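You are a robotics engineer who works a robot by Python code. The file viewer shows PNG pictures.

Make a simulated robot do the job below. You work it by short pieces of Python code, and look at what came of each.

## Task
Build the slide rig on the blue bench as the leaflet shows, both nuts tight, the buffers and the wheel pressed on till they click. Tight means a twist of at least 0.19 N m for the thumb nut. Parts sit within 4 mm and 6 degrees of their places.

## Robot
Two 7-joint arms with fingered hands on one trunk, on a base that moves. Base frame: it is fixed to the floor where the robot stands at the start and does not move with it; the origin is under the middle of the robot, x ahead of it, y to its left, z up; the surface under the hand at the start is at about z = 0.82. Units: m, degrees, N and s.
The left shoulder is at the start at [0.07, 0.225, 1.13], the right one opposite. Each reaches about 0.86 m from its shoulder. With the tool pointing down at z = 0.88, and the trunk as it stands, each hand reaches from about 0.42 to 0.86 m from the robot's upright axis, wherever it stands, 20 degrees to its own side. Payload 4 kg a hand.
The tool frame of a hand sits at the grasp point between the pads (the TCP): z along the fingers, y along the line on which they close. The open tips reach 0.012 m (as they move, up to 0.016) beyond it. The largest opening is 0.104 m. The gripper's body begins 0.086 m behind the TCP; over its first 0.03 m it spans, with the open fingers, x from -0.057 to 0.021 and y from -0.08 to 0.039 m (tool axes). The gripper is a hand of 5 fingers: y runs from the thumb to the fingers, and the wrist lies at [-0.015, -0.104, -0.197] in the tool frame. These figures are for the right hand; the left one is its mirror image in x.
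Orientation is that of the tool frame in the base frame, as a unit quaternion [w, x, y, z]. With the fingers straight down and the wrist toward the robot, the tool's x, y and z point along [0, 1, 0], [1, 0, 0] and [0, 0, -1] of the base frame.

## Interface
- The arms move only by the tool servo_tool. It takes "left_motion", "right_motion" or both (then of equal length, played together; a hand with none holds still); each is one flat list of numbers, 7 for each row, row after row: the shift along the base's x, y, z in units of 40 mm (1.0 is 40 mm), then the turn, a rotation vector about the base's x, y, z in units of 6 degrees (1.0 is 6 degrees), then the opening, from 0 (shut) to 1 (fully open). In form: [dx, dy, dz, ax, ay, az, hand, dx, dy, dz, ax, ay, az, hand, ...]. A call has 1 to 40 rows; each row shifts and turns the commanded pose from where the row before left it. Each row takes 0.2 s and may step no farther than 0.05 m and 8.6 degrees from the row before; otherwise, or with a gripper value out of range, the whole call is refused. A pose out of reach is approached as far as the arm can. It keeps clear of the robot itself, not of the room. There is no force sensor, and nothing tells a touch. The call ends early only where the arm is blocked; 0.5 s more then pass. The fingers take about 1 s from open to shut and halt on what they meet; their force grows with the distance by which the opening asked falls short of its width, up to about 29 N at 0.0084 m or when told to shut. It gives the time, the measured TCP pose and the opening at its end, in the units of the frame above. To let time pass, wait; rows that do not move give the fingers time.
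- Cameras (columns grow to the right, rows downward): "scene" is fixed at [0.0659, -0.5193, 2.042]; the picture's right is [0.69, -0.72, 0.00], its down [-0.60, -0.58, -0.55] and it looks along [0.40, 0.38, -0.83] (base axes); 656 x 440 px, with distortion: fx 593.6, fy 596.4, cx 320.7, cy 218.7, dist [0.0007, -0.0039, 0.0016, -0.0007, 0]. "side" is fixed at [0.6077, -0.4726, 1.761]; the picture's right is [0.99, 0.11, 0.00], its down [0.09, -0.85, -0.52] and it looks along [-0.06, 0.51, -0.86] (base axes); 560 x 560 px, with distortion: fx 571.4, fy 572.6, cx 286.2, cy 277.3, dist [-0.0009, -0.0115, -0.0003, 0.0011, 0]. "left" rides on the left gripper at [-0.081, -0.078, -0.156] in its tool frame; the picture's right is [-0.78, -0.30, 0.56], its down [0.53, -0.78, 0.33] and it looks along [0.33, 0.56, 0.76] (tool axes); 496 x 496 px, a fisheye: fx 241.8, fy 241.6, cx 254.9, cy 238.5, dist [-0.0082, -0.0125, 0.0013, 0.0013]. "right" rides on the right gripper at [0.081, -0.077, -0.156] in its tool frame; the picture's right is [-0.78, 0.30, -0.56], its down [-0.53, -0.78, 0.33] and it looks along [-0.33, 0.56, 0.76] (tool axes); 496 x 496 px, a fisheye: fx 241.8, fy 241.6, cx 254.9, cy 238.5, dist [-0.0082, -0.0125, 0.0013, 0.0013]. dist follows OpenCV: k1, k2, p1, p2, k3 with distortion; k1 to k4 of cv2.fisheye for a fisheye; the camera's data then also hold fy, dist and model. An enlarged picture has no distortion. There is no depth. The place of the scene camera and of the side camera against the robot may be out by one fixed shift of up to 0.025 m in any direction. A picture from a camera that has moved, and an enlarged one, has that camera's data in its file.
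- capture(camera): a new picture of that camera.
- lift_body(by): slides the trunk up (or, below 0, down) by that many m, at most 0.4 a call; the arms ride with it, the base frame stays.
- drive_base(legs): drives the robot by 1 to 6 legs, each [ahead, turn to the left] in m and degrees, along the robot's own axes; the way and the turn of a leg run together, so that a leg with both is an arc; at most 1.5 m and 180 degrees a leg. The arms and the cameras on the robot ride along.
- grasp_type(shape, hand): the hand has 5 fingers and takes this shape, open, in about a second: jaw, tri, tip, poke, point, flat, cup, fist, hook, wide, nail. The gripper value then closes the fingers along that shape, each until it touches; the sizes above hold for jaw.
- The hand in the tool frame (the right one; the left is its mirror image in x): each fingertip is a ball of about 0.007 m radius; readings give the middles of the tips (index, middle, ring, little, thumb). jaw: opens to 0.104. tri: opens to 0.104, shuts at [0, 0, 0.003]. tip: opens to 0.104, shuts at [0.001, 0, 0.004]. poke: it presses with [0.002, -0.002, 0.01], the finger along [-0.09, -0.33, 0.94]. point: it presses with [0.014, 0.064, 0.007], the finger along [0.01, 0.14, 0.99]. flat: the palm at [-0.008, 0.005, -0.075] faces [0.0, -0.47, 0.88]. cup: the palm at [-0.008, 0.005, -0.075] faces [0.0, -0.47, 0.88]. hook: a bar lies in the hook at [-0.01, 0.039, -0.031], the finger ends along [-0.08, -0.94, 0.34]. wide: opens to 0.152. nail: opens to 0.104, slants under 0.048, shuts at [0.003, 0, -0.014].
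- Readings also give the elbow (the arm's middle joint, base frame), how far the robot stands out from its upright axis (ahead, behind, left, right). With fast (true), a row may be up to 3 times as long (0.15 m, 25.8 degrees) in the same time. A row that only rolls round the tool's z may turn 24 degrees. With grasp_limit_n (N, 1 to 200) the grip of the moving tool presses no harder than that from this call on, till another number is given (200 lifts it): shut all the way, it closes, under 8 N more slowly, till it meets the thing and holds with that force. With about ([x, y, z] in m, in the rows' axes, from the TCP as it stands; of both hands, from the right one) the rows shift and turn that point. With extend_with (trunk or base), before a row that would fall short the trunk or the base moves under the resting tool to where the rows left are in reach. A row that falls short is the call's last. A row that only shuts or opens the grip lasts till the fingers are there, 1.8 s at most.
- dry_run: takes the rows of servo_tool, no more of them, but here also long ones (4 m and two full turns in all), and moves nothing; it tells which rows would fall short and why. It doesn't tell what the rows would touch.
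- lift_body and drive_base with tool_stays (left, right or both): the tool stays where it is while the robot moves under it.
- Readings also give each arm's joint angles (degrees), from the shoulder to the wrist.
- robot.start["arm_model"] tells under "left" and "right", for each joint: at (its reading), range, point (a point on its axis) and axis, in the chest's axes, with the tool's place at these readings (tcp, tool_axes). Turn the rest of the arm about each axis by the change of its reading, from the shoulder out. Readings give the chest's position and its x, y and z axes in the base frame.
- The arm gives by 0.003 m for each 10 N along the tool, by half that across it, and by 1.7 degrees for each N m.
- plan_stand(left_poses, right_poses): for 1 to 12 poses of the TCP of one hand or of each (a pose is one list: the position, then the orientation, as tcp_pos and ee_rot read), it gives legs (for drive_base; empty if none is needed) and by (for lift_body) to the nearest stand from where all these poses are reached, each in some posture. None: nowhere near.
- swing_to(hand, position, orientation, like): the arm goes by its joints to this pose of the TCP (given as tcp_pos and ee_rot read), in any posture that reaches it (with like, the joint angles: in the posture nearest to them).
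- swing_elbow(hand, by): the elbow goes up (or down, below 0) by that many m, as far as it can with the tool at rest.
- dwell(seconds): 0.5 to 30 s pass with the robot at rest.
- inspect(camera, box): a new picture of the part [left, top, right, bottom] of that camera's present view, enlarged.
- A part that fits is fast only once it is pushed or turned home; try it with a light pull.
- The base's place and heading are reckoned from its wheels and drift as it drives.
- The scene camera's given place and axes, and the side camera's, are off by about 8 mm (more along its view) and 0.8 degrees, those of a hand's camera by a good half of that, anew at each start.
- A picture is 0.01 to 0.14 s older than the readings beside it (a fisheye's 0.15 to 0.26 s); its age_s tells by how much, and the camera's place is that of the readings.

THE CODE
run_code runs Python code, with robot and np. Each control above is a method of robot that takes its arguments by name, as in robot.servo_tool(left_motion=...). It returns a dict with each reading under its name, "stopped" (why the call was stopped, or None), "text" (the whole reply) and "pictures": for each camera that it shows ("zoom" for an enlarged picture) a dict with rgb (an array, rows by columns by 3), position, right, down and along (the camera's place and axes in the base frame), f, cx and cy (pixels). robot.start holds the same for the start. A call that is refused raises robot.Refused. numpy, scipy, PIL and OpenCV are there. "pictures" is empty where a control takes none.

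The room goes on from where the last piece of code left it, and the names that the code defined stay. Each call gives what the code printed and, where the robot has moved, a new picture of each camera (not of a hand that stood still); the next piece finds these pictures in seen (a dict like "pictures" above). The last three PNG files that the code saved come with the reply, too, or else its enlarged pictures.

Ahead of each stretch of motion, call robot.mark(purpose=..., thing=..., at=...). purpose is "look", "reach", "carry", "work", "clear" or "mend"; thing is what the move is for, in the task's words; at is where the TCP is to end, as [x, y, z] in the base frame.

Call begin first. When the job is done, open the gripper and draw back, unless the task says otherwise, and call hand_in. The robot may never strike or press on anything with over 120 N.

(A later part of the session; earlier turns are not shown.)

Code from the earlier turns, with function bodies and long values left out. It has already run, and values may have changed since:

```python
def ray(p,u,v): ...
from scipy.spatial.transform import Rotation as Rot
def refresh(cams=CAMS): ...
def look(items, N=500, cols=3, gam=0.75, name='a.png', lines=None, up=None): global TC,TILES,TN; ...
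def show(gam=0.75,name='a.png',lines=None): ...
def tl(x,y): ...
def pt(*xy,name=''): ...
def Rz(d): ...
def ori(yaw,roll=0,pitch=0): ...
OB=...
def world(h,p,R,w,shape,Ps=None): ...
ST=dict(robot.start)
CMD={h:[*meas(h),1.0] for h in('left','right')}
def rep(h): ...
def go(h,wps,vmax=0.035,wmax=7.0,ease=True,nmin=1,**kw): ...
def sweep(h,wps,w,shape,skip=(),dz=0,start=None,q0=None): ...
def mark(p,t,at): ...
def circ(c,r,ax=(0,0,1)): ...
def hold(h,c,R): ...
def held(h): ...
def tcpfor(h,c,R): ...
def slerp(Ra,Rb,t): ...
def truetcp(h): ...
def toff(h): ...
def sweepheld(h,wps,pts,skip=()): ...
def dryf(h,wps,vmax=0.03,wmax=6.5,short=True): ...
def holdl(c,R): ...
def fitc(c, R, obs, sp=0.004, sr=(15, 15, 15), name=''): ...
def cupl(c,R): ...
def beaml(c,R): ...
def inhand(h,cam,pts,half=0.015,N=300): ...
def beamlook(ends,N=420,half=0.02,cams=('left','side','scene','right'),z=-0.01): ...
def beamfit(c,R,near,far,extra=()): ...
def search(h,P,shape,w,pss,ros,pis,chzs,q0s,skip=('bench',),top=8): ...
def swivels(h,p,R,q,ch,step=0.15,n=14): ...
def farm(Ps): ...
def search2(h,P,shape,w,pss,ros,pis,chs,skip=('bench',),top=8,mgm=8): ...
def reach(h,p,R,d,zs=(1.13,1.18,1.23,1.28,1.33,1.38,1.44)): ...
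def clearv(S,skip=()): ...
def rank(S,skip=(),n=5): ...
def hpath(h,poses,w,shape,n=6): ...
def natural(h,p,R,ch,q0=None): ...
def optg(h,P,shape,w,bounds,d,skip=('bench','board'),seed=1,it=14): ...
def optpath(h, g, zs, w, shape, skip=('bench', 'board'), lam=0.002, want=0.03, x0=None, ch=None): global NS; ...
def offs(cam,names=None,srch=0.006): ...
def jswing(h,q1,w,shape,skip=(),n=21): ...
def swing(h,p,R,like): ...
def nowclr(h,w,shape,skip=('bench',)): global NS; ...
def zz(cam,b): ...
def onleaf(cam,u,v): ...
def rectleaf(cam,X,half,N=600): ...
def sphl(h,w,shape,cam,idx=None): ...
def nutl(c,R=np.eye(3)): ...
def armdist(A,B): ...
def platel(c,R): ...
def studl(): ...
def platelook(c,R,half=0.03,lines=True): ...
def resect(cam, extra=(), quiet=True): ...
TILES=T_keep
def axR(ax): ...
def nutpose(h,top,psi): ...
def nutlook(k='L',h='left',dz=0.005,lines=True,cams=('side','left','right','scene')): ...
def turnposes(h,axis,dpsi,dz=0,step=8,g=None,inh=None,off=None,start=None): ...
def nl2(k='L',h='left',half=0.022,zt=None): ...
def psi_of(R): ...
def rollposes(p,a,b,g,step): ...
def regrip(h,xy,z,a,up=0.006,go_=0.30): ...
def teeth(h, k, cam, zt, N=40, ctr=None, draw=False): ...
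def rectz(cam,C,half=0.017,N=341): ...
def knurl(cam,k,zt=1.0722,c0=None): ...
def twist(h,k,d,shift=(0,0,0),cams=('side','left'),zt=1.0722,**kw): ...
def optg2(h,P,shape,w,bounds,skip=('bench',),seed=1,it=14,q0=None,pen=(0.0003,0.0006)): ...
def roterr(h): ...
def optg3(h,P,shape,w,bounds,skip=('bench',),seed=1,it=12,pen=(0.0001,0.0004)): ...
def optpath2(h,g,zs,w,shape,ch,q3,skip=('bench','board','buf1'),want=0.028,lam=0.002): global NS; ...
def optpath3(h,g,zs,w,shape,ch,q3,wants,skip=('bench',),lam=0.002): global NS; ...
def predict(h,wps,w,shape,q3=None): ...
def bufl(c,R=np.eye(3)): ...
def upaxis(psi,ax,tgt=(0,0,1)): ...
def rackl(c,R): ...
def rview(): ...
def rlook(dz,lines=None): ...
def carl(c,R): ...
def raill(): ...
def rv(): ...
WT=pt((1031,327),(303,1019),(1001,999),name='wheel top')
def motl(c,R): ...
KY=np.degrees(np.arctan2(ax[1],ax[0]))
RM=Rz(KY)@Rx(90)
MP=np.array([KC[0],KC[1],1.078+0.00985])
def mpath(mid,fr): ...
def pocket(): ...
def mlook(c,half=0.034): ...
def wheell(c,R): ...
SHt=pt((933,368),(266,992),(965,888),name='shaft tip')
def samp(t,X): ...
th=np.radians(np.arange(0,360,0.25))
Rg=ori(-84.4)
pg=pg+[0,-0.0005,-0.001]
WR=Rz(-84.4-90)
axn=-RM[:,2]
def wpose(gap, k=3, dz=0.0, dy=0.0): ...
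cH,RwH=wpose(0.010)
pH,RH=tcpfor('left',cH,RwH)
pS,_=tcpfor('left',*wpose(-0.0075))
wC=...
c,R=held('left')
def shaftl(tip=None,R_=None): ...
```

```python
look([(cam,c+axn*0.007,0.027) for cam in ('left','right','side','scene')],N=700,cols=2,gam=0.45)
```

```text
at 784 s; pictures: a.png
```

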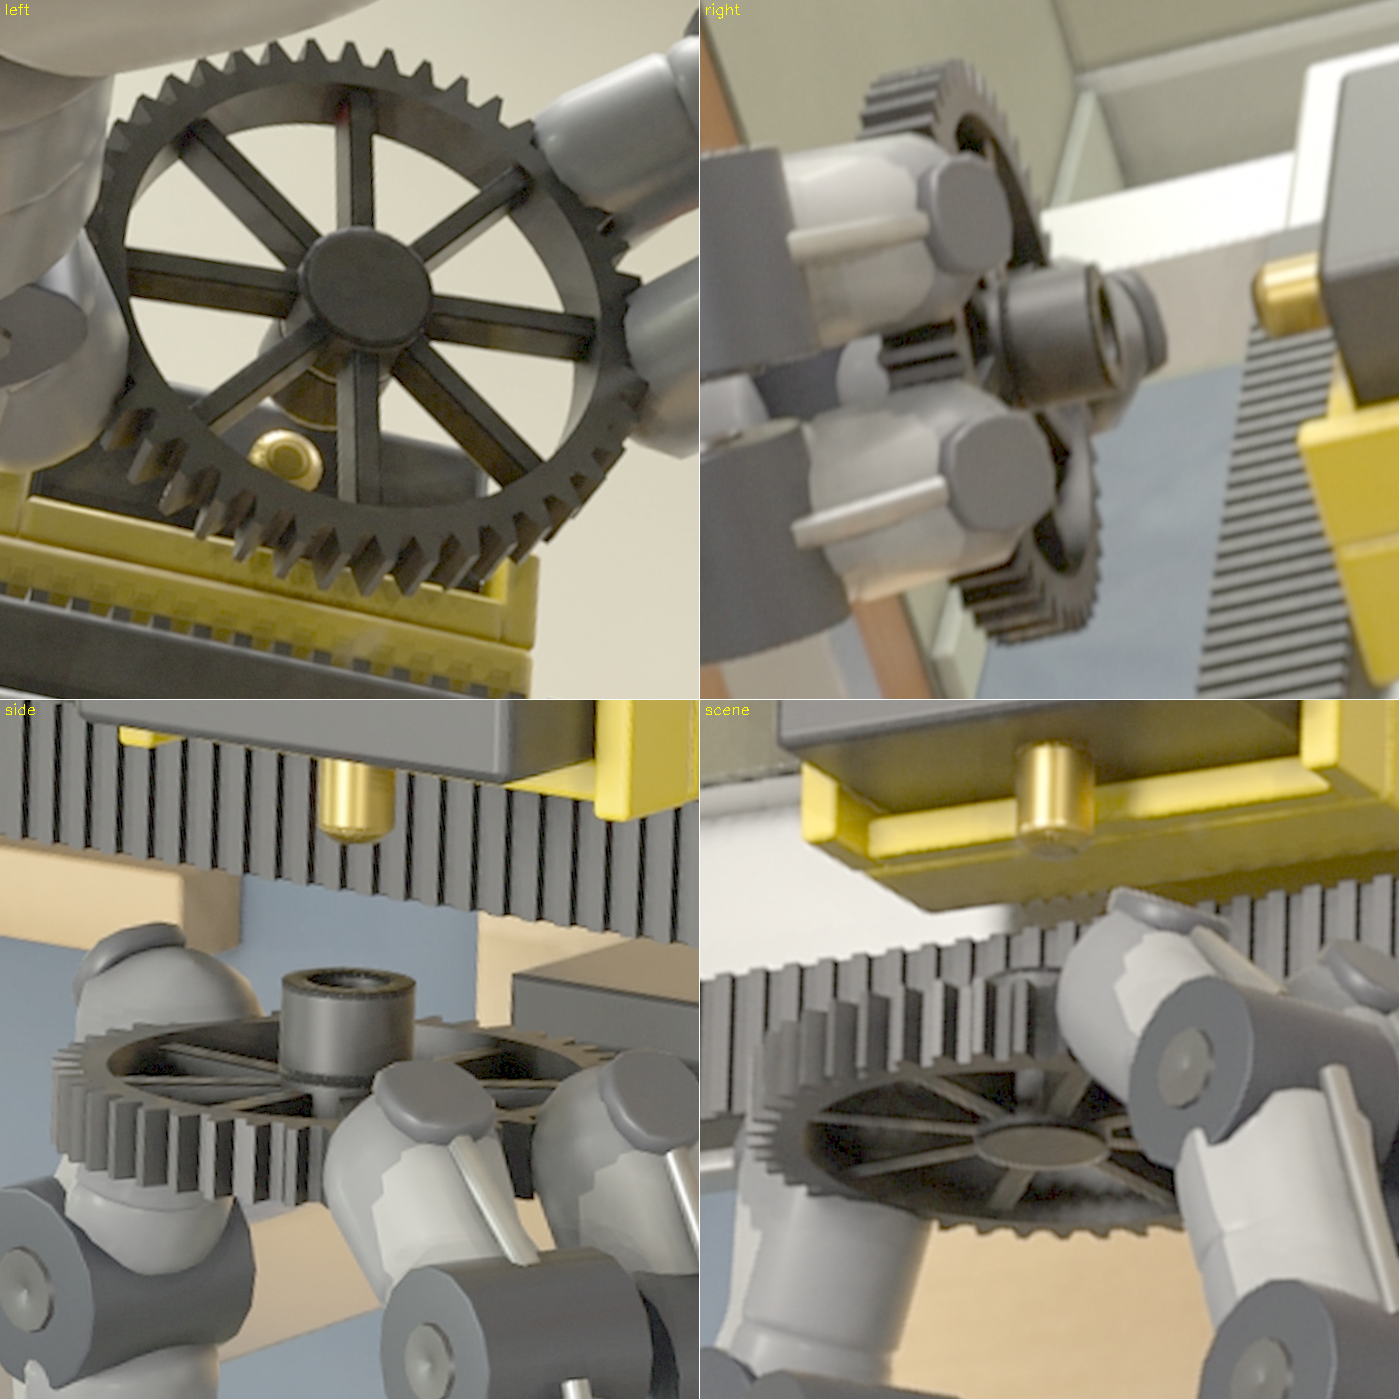

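```python
he=pt((349,982),(1107,328),name='hub end');ho=pt((366,287),(1041,1146),name='hub outer');print(np.linalg.norm(he-ho))
r_=0.0228;T=-0.0062
obs=[((349,982),(0,0,-0.0130)),((1107,328),(0,0,-0.0130)),((366,287),(0,0,0.0003)),((1041,1146),(0,0,0.0003))]
obs+=[(xy,'c',(0,0,0),r_) for xy in [(310,39),(430,60),(500,98),(640,278),(620,452),(545,530),(420,565),(200,62),(115,1177),(210,1200),(300,1205),(880,1070),(990,1060),(1000,1236),(1110,1237),(885,75),(1005,645)]]
obs+=[(xy,'c',(0,0,T),r_) for xy in [(115,1102),(215,1117),(300,1130),(180,1020),(440,1017),(870,992),(990,980),(950,60),(1075,632)]]
cf,Rf=fitc(c,R,obs,sr=(6,6,6))
def wheell(c,R): return circ(c,0.0228,R[:,2])+circ(c+R[:,2]*T,0.0228,R[:,2])+circ(c,0.005,R[:,2])+circ(c-R[:,2]*0.0130,0.005,R[:,2])
print('hub end - shaft tip',((cf-Rf[:,2]*0.013-SHt)*1000).round(1),'axis',-Rf[:,2],axn)
nl=pt((135,943),(1150,315),name='thumb nail');print('reach past outer face',(nl-cf)@-Rf[:,2],nl-cf)
nl=pt((650,1095),(995,475),(1370,978),name='index nail');print('reach past outer face',(nl-cf)@-Rf[:,2],nl-cf)
pt_,Rt_=truetcp('left')
for i in(0,1,4): print(((pt_+Rt_@np.array(ST['left_fingertips'][i])-cf)*1000).round(1))
show(gam=0.45,lines=wheell(cf,Rf)+shaftl())
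```

```text
hub end [ 0.4394 -0.0045  1.0893] err [0.3 0.3]
hub outer [ 0.4263 -0.0031  1.089 ] err [0.4 0.4]
0.013144983921984623
 fit [ 0.4263 -0.0029  1.089 ] shift [-0.9  1.   0.4] rot [ 0.   0.8 -0.1] sd [0.1 0.2 0.1] [6.  0.3 0.5] res [-0.2  0.6  0.4  0.4  0.  -0.1 -0.  -0.2 -0.1 -0.4  0.6  0.2  0.3  0.4  0.2 -0.1 -0.5 -0.3 -0.1  0.  -0.7 -0.3 -0.6 -0.7 -0.6 -0.1 -0.1  0.1 -0.4 -0.3 -0.6
 -0.2 -0.4 -0.  -0.5 -0.4  0.3 -0. ]
hub end - shaft tip [-11.4   1.2   0.2] axis [ 0.9995 -0.028  -0.0145] [ 0.9997 -0.0256 -0.    ]
thumb nail [0.4377 0.0236 1.078 ] err [0.1 0.1]
reach past outer face 0.010804944312592225 [ 0.0114  0.0264 -0.0109]
index nail [ 0.4341 -0.0337  1.0923] err [0.6 0.5 0.1]
reach past outer face 0.008691379225014713 [ 0.0079 -0.0308  0.0033]
[  3.9 -25.7   2.7]
[  4.2 -19.5  19.5]
[  3.9  24.1 -11.1]
at 784 s; pictures: a.png
```

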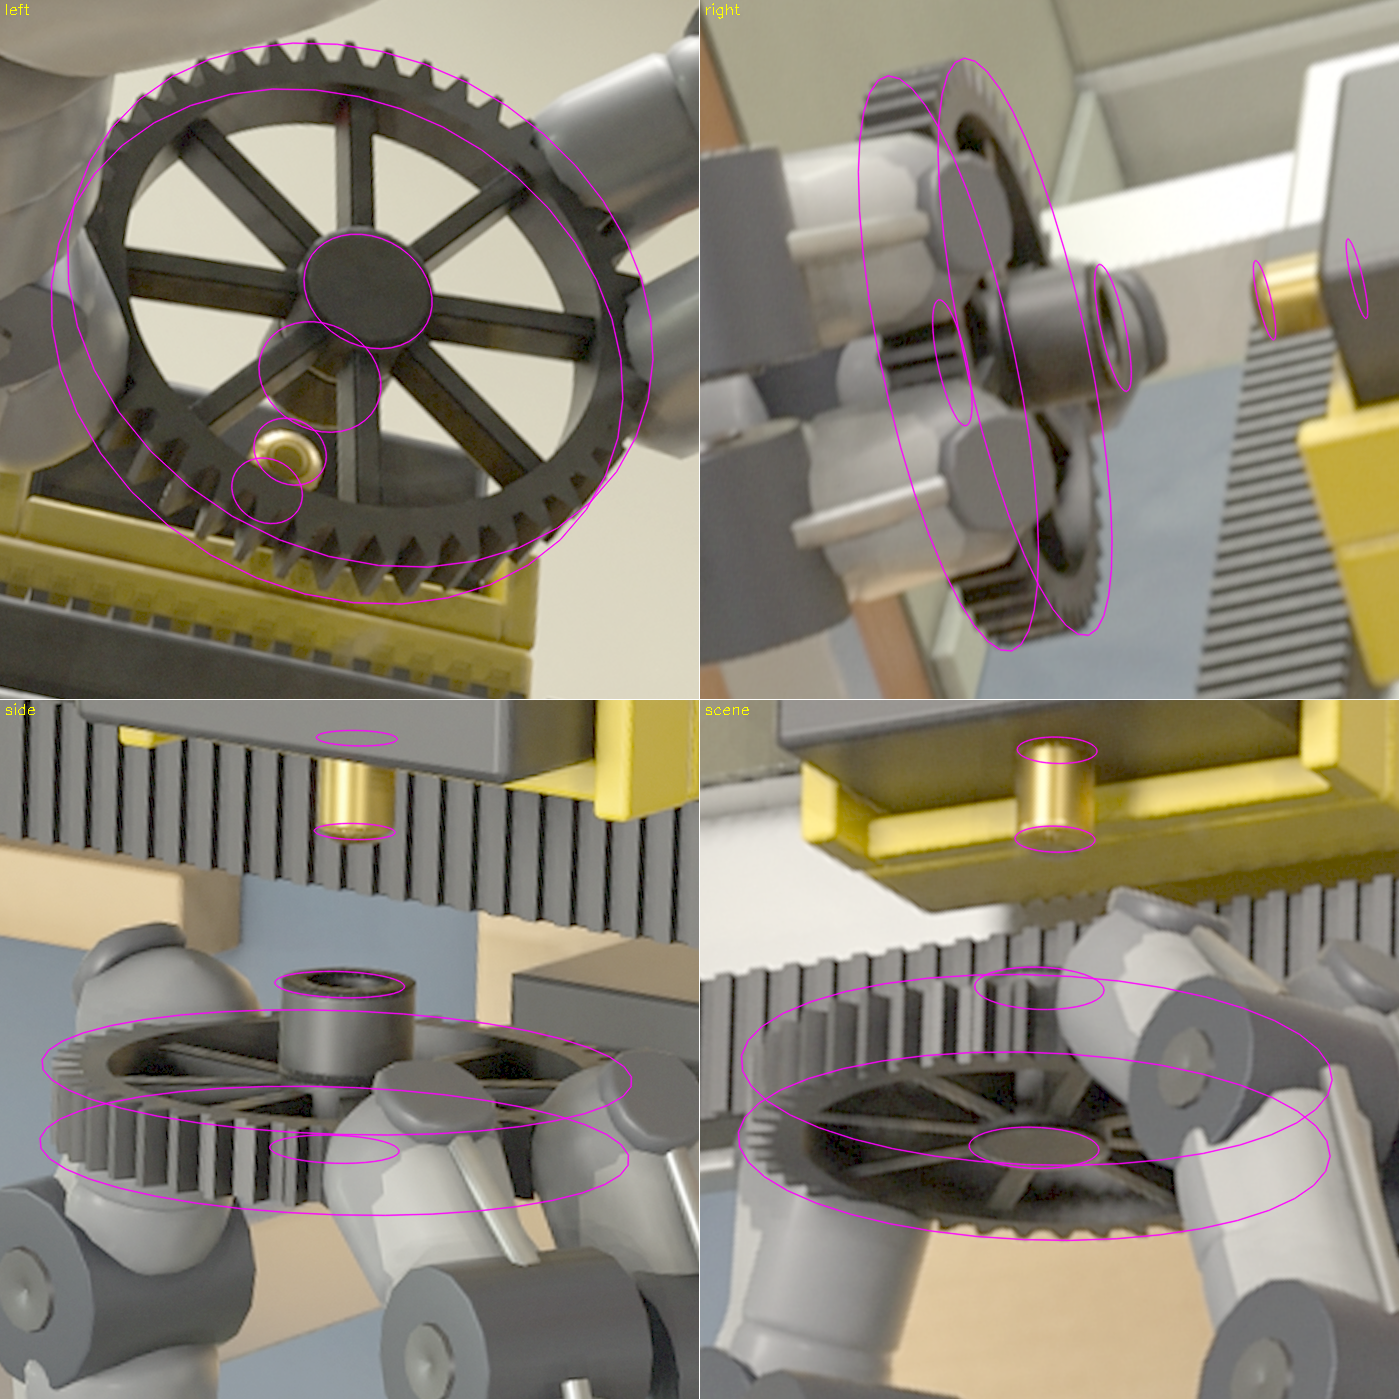

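```python
def phase(t,cc,Rr,sel,r=0.0215):
    e1=np.array([0,0,-1.]);n=Rr[:,2];e1=e1-n*(e1@n);e1/=np.linalg.norm(e1);e2=np.cross(n,e1)
    if e2[1]<0: e2=-e2
    v=samp(t,cc+r*(np.outer(np.cos(th),e1)+np.outer(np.sin(th),e2)));m=sel(np.degrees(th));v=(v-v[m].mean())*m
    A=np.sum(-v*np.exp(44j*th));return np.degrees(np.angle(A))/44,abs(A)
# the left view, centred on the hub as that camera sees it
o,d=ray(*tl(366,287));cl=o+d*((cf-o)@Rf[:,2])/(d@Rf[:,2])
for r in(0.0213,0.0218): print(phase(TILES[0],cl,Rf,lambda a:(a>165)&(a<215),r),phase(TILES[0],cl,Rf,lambda a:(a>150)&(a<190),r))
cf2=cf+[0,-0.0009,0.0002]
print('gap centre rel. shaft, mm',-1.32+1.0)
```

```text
(np.float64(-0.5182388737255448), np.float64(8086.52601013177)) (np.float64(-0.4950483595123831), np.float64(6104.162851327327))
(np.float64(-0.5145476665135319), np.float64(8193.648048331057)) (np.float64(-0.4821605402980667), np.float64(6921.633409124685))
gap centre rel. shaft, mm -0.32000000000000006
at 784 s; pictures: none, as the robot has not moved
```

```python
p1=pH+axn*0.0088+[0,0,-0.0003]
go('left',[(p1,RH,0)],vmax=0.003,nmin=3)
rview()
def wlook(gap,half=0.02,lines=True):
    cc=SHt-axn*(0.013+gap);look([(cam,SHt-axn*0.004,half) for cam in ('left','right','side','scene')],N=680,cols=2,gam=0.45,lines=(wheell(cc,RwH)+shaftl()) if lines else None)
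wlook(0.0025)
```

```text
t=785.1 left tcp [ 0.4391 -0.0041  1.088 ] err mm [3.6 0.5 1.2] rot [ 0.1  0.2 -0.1] w 0.038 q [  30   30 -116  108   86   78 -135] chest z 1.4405
left resect n 5 d [ 0.03 -0.15 -1.44 -0.04  0.06  0.02] rms 0.04
right resect n 15 d [ 0.63  0.37 -0.9  -0.11 -0.04  0.01] rms 0.04
left true-cmd [2.5 0.1 0.5] read-cmd [3.6 0.5 1.2]
at 785 s; pictures: scene, left, side, a.png
```

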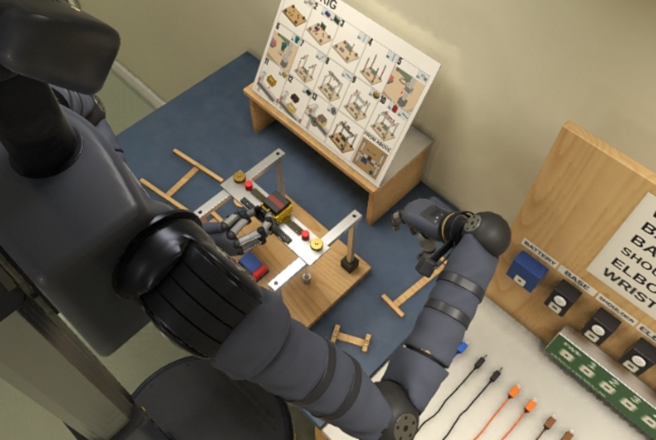

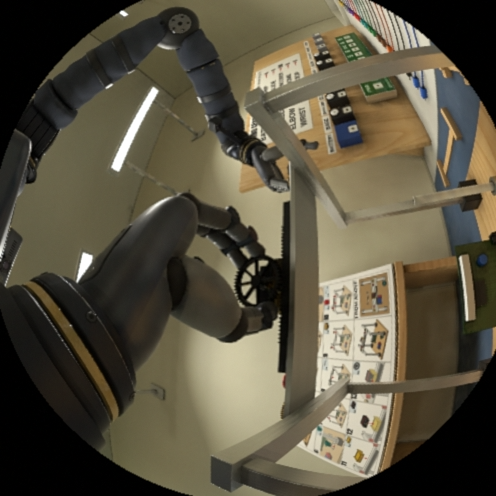

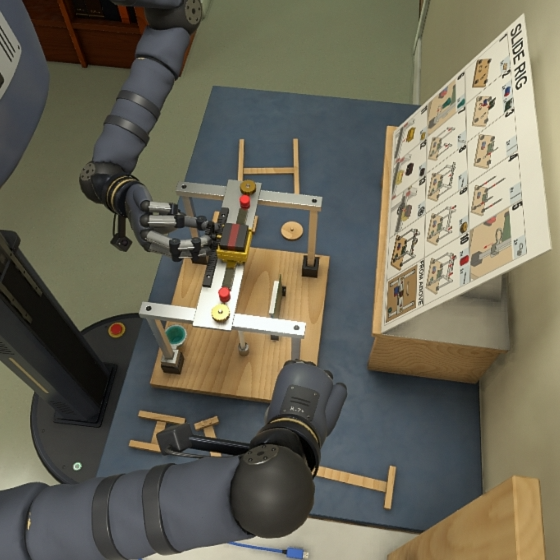

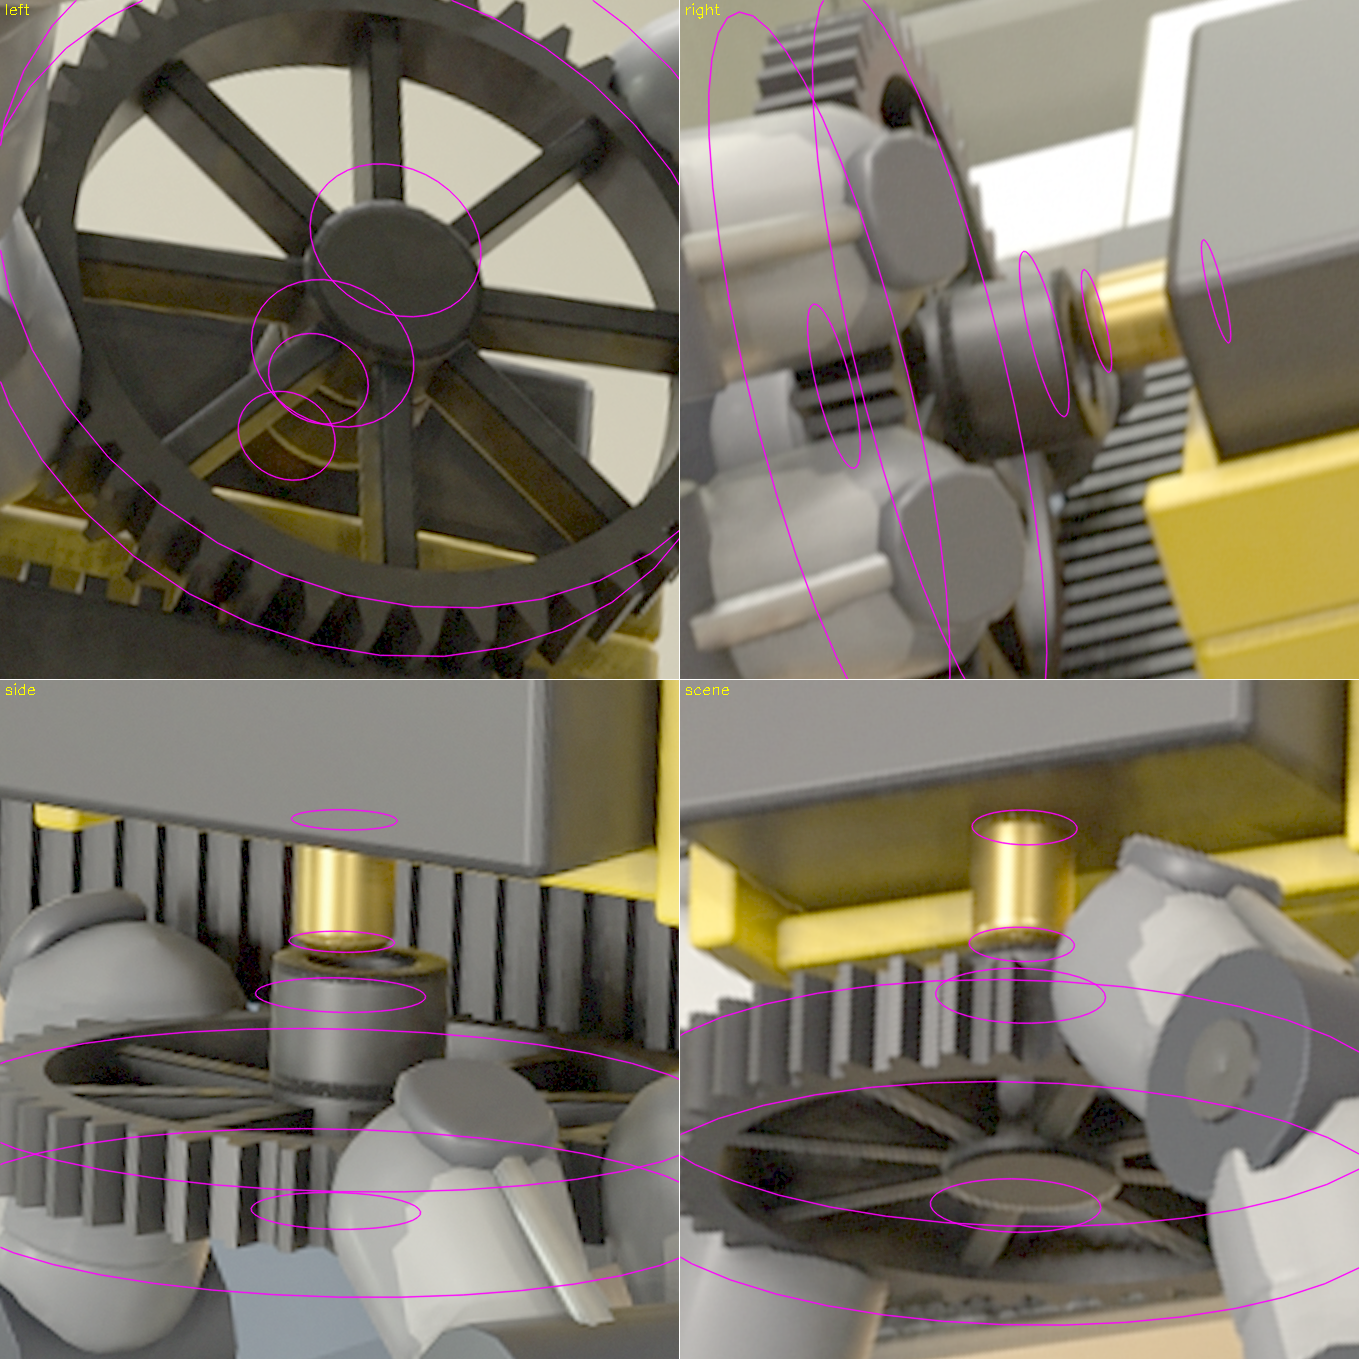

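```python
he=pt((360,963),(1090,352),name='hub end');ho=pt((396,277),(1030,1178),name='hub outer')
st=pt((343,946),(1023,947),(1092,322),name='shaft tip')
he2=pt((360,963),(1090,352),(1034,962),name='hub end 3')
print((he-st)*1000,(he2-st)*1000,(ho+axn*0.0133-st)*1000)
```

```text
hub end [ 0.4501 -0.0047  1.0868] err [0.3 0.3]
hub outer [ 0.4371 -0.0047  1.0875] err [0.2 0.2]
shaft tip [ 0.4511 -0.0046  1.0886] err [0. 0. 0.]
hub end 3 [ 0.4503 -0.0048  1.0871] err [0.5 0.3 0.4]
[-0.9734 -0.0365 -1.7652] [-0.7894 -0.1765 -1.4843] [-0.723  -0.3828 -1.1492]
at 785 s; pictures: none, as the robot has not moved
```

```python
p2=p1+[0,0.0001,0.001]
go('left',[(p2,RH,0)],nmin=2)
rview();wlook(0.0008)
```

```text
t=785.6 left tcp [ 0.4363 -0.0029  1.088 ] err mm [0.8 1.6 0.2] rot [ 0.1  0.2 -0.1] w 0.0381 q [  30   30 -116  109   86   78 -135] chest z 1.4405
left resect n 5 d [-0.52 -0.84 -1.02  0.01 -0.05  0.02] rms 0.04
right resect n 15 d [ 0.61  0.25 -1.   -0.11 -0.05  0.01] rms 0.03
left true-cmd [2.5 0.3 0.3] read-cmd [0.8 1.6 0.2]
at 786 s; pictures: scene, side, a.png
```

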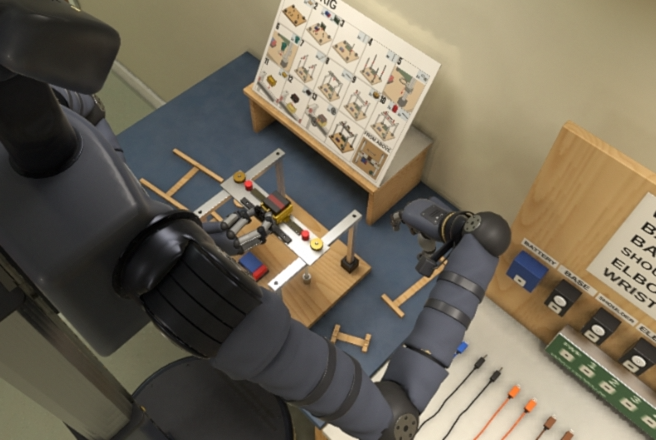

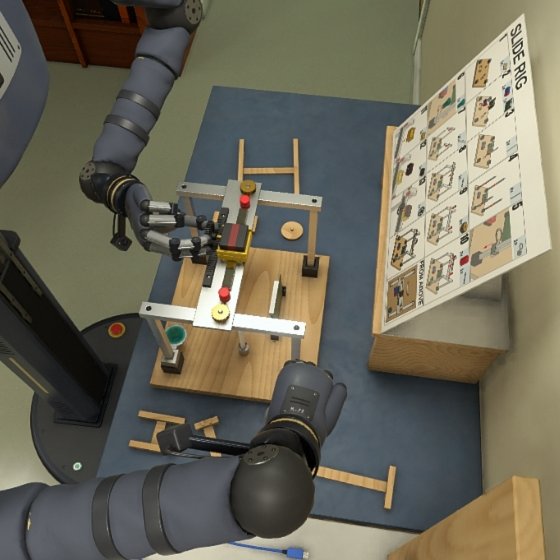

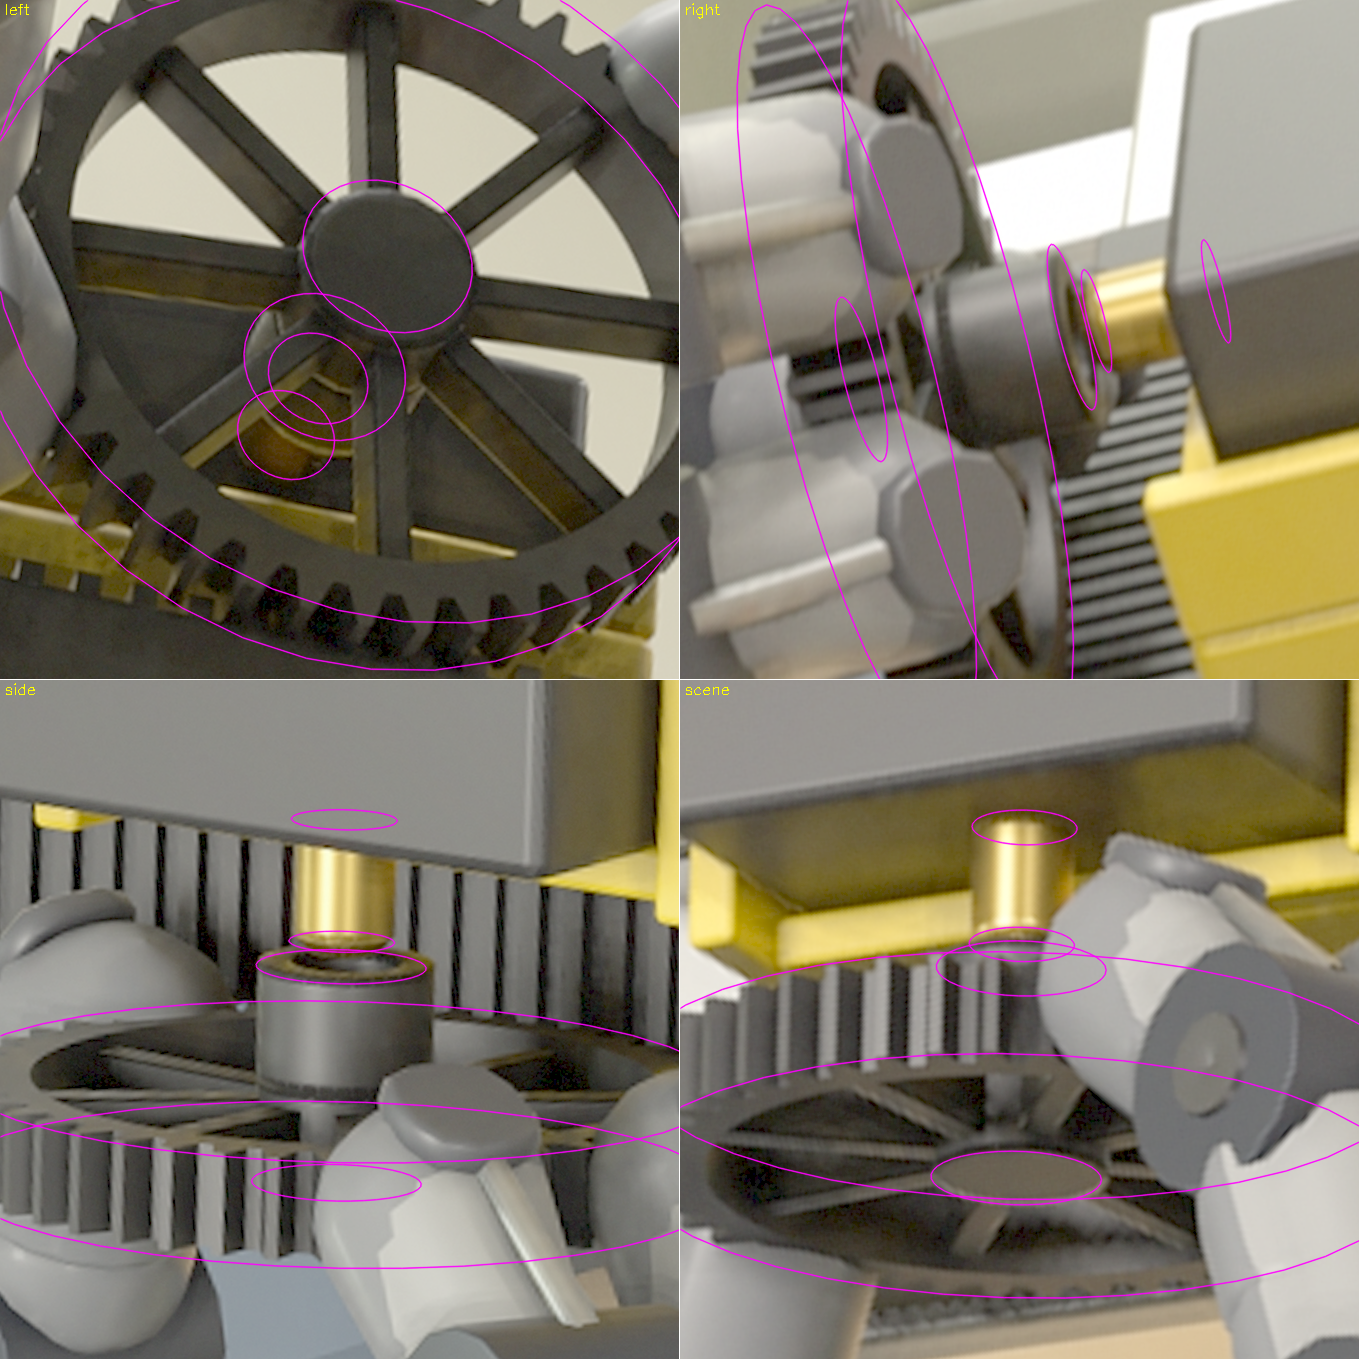

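```python
p3=p2+axn*0.0045+[0,0,0.0005]
mark('carry','wheel',p3)
go('left',[(p3,RH,0)],vmax=0.0015,nmin=3)
rview();wlook(-0.0037)
```

```text
t=786.7 left tcp [ 0.4422 -0.0028  1.089 ] err mm [2.2 1.8 0.7] rot [ 0.1  0.2 -0.1] w 0.0381 q [  30   31 -115  109   86   77 -135] chest z 1.4405
left resect n 5 d [-0.47 -0.64 -1.96 -0.05  0.    0.06] rms 0.04
right resect n 15 d [ 0.57  0.27 -1.05 -0.11 -0.05  0.01] rms 0.03
left true-cmd [0.5 1.3 0.6] read-cmd [2.2 1.8 0.7]
at 787 s; pictures: scene, left, side, a.png
```

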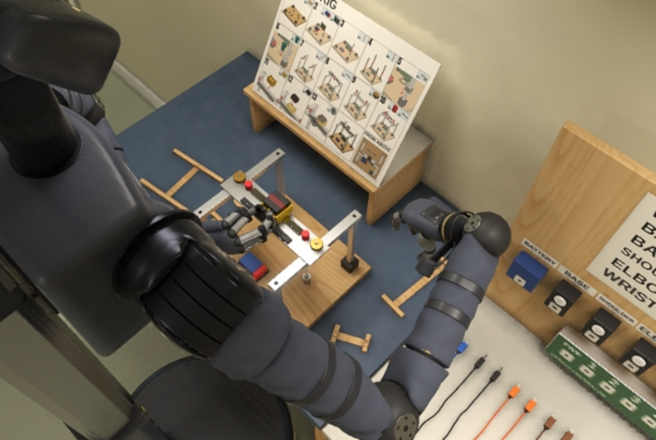

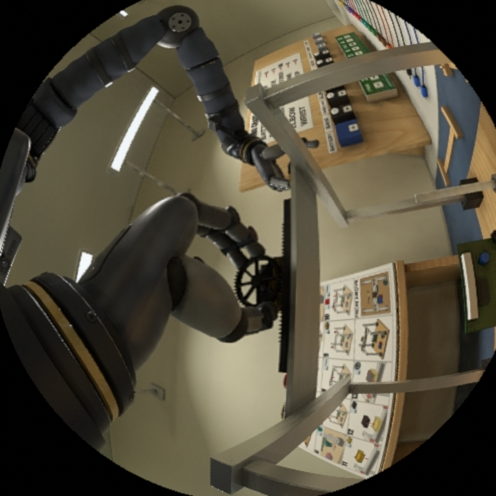

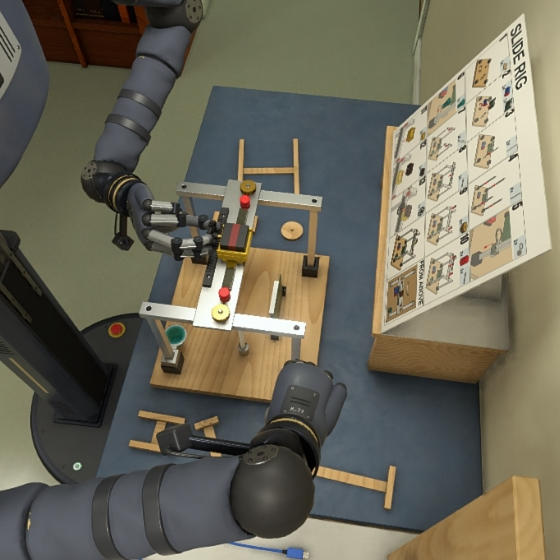

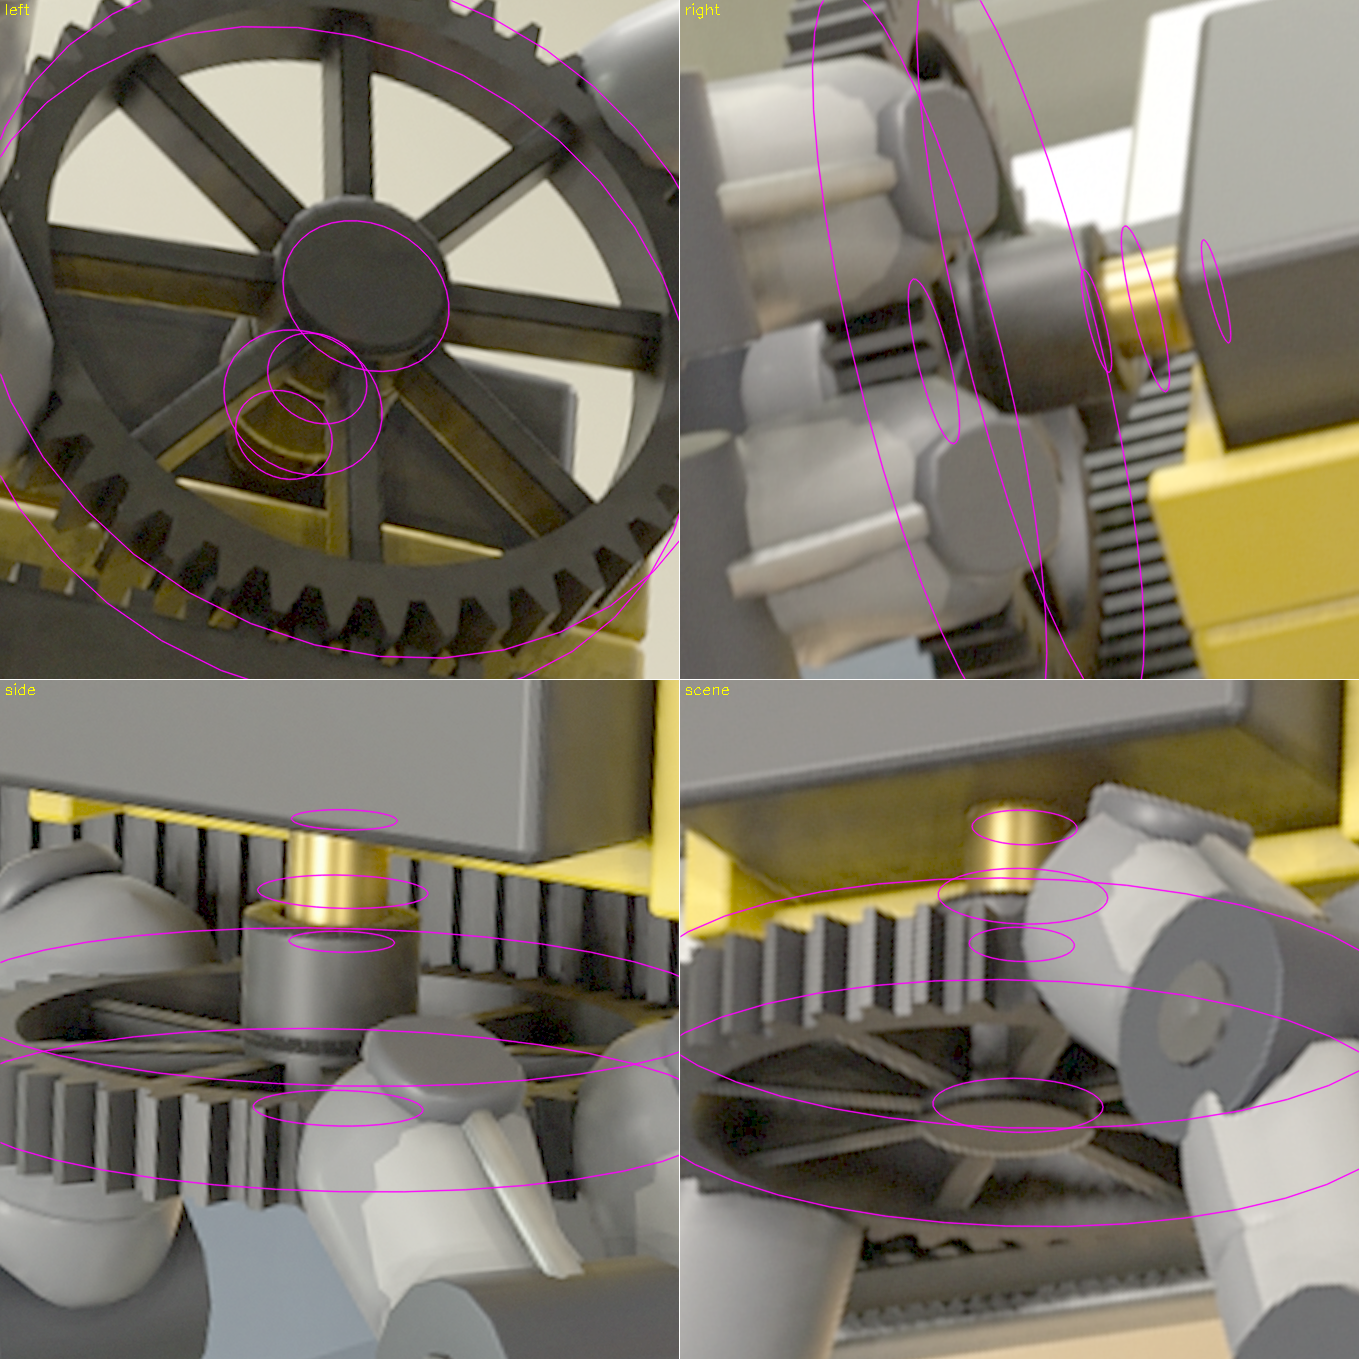

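```python
OB['wheel']=(SHt-axn*0.008,np.array([0.023,0.023,0.004]),RM)
OB['lhand']=(np.array([0.40,0.0,1.10]),np.array([0.05,0.06,0.045]),np.eye(3))
Rh=ori(KY+180);MPn=MP+[0.0007,0.0004,0.0003]
ph=np.array([MPn[0]+0.003,MPn[1],1.0943+0.0035])
wR=[(np.array([0.56,-0.14,1.14]),slerp(CMD['right'][1],Rh,0.5),0.55),(ph+[0.015,-0.02,0.04],Rh,0.53),(ph+[0,0,0.018],Rh,0.52)]
sweep('right',wR,0.057,'tip',skip=('bench',));predict('right',wR+[(ph,Rh,0)],0.05,'tip');dryf('right',wR+[(ph,Rh,0.5)])
print(rank(world('right',ph,Rh,0.05,'tip'),(),5))
```

```text
sweep right clear (0.0148, 'motor', 10, 9) margin 24 err 0.0 q [ 46.  34. -66. 120.  67. -68. -15.]
[ 0.56 -0.14  1.14] [ 26.  34. -22. 111.  76. -89. -43.] [(178, 'stand', 0), (229, 'nutR', 4)]
[ 0.495 -0.025  1.138] [ 29.  23. -38. 120.  62. -91. -27.] [(150, 'lhand', 3), (165, 'nutR', 5)]
[ 0.48  -0.005  1.116] [ 26.  21. -42. 120.  57. -89. -27.] [(123, 'lhand', 2), (147, 'nutR', 5)]
[ 0.48  -0.005  1.098] [ 24.  21. -42. 119.  56. -86. -29.] [(111, 'lhand', 2), (138, 'nutR', 4)]
12 every row is in reach
[(4, 'carr', 0), (5, 'motor', 10), (13, 'lhand', 13), (21, 'rail', 0), (23, 'wheel', 1)]
at 787 s; pictures: scene, side
```

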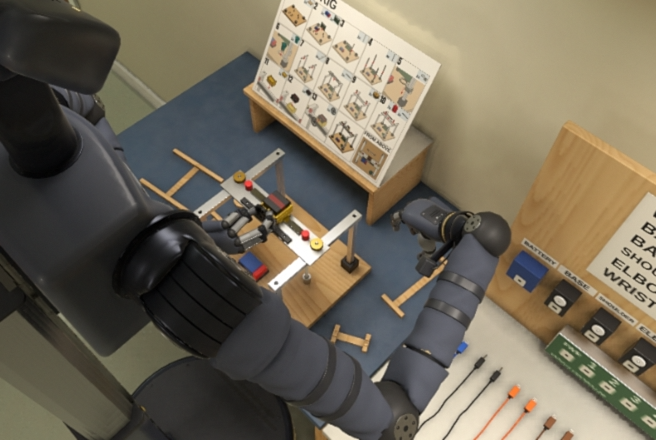

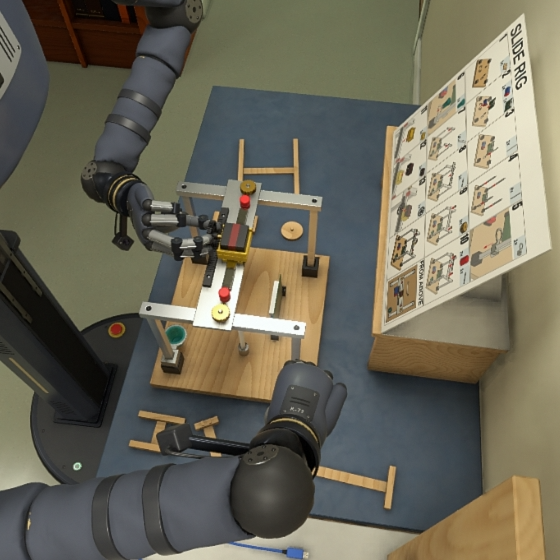

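```python
mark('reach','motor',ph)
go('right',wR,vmax=0.025,wmax=5)
rep('left')
refresh();resect('right');resect('left');toff('right');toff('left')
look([(cam,MP+[-0.012,0,0.008],0.04) for cam in ('right','left','side','scene')],N=680,cols=2,gam=0.5,lines=motl(MPn,RM))
```

```text
t=789.9 right tcp [ 0.4818 -0.0033  1.1176] err mm [1.6 1.3 1.8] rot [-0.  -0.3 -0. ] w 0.0549 q [ 26  20 -41 120  56 -89 -27] chest z 1.4407
t=789.9 left tcp [ 0.4423 -0.0028  1.0885] err mm [2.3 1.8 0.2] rot [ 0.1  0.2 -0.1] w 0.0381 q [  30   31 -115  109   86   77 -135] chest z 1.4407
right resect n 5 d [-1.37 -0.24 -1.72  0.05 -0.03 -0.  ] rms 0.02
left resect n 5 d [-0.35 -0.45 -1.23 -0.05  0.01  0.05] rms 0.03
right true-cmd [ 1.1 -0.1  2.8] read-cmd [1.6 1.3 1.8]
left true-cmd [1.5 1.1 0.5] read-cmd [2.3 1.8 0.2]
at 790 s; pictures: scene, right, side, a.png
```

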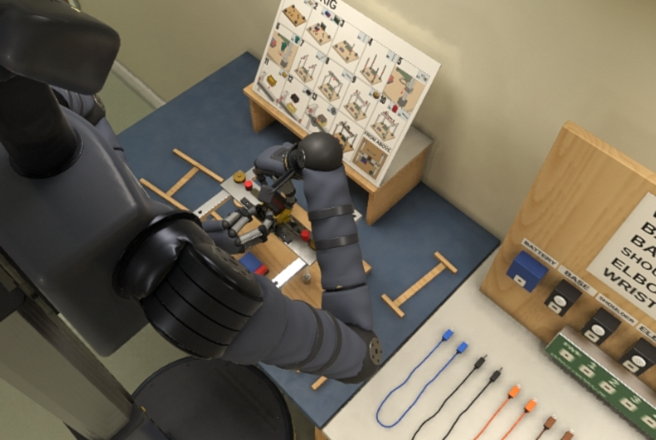

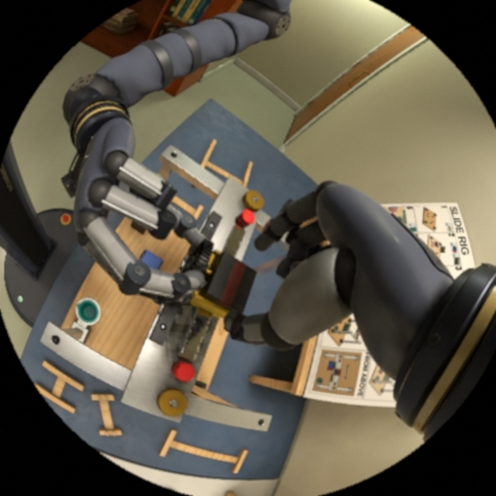

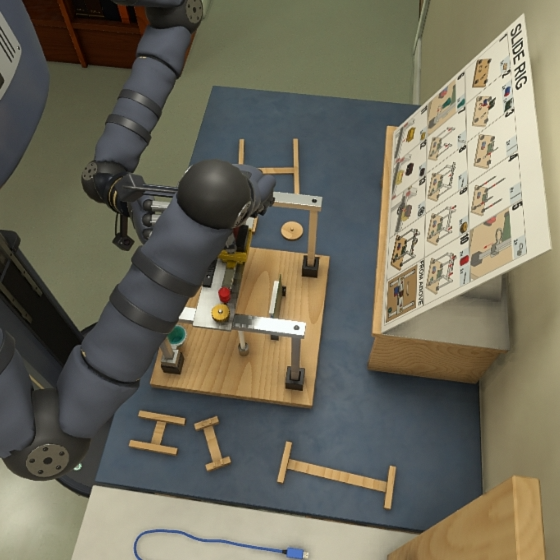

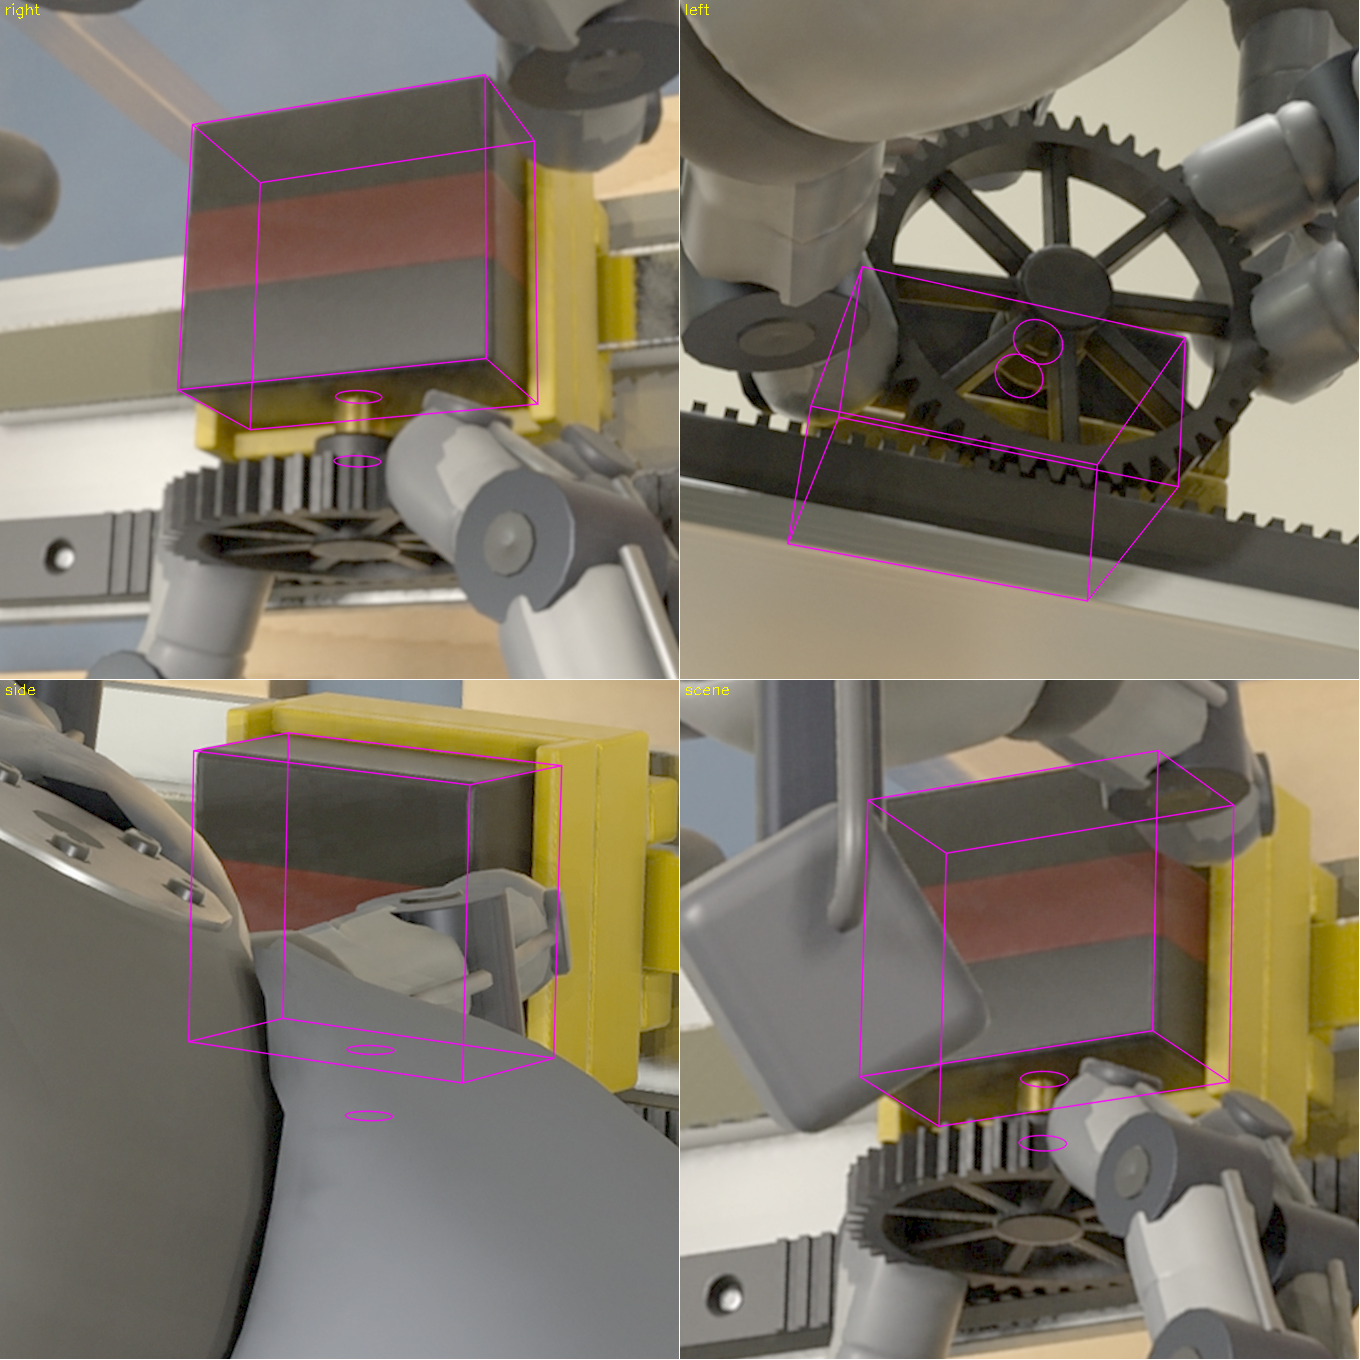

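```python
ph=np.array([MPn[0]+0.003-0.001,MPn[1]+0.0012,1.0978-0.002])
go('right',[(ph,Rh,0.48)],vmax=0.007,nmin=3)
refresh();resect('right');toff('right')
pt_,Rt_=truetcp('right')
for i in(0,4): print(((pt_+Rt_@np.array(ST['right_fingertips'][i])-MPn)*1000).round(1))
look([(cam,MP+[-0.008,0,0.005],0.042) for cam in ('right','side')],N=680,cols=2,gam=0.5,lines=motl(MPn,RM))
```

```text
t=791.2 right tcp [ 0.4806 -0.0026  1.0976] err mm [1.4 0.8 1.8] rot [-0.  -0.3 -0. ] w 0.051 q [ 24  21 -42 119  55 -87 -29] chest z 1.4407
right resect n 4 d [-0.33 -0.02 -2.81  0.02  0.09 -0.06] rms 0.02
right true-cmd [ 0.8 -0.4  3.1] read-cmd [1.4 0.8 1.8]
[ 3.6 32.5  5.9]
[  1.3 -31.7   7.5]
at 791 s; pictures: scene, right, side, a.png
```

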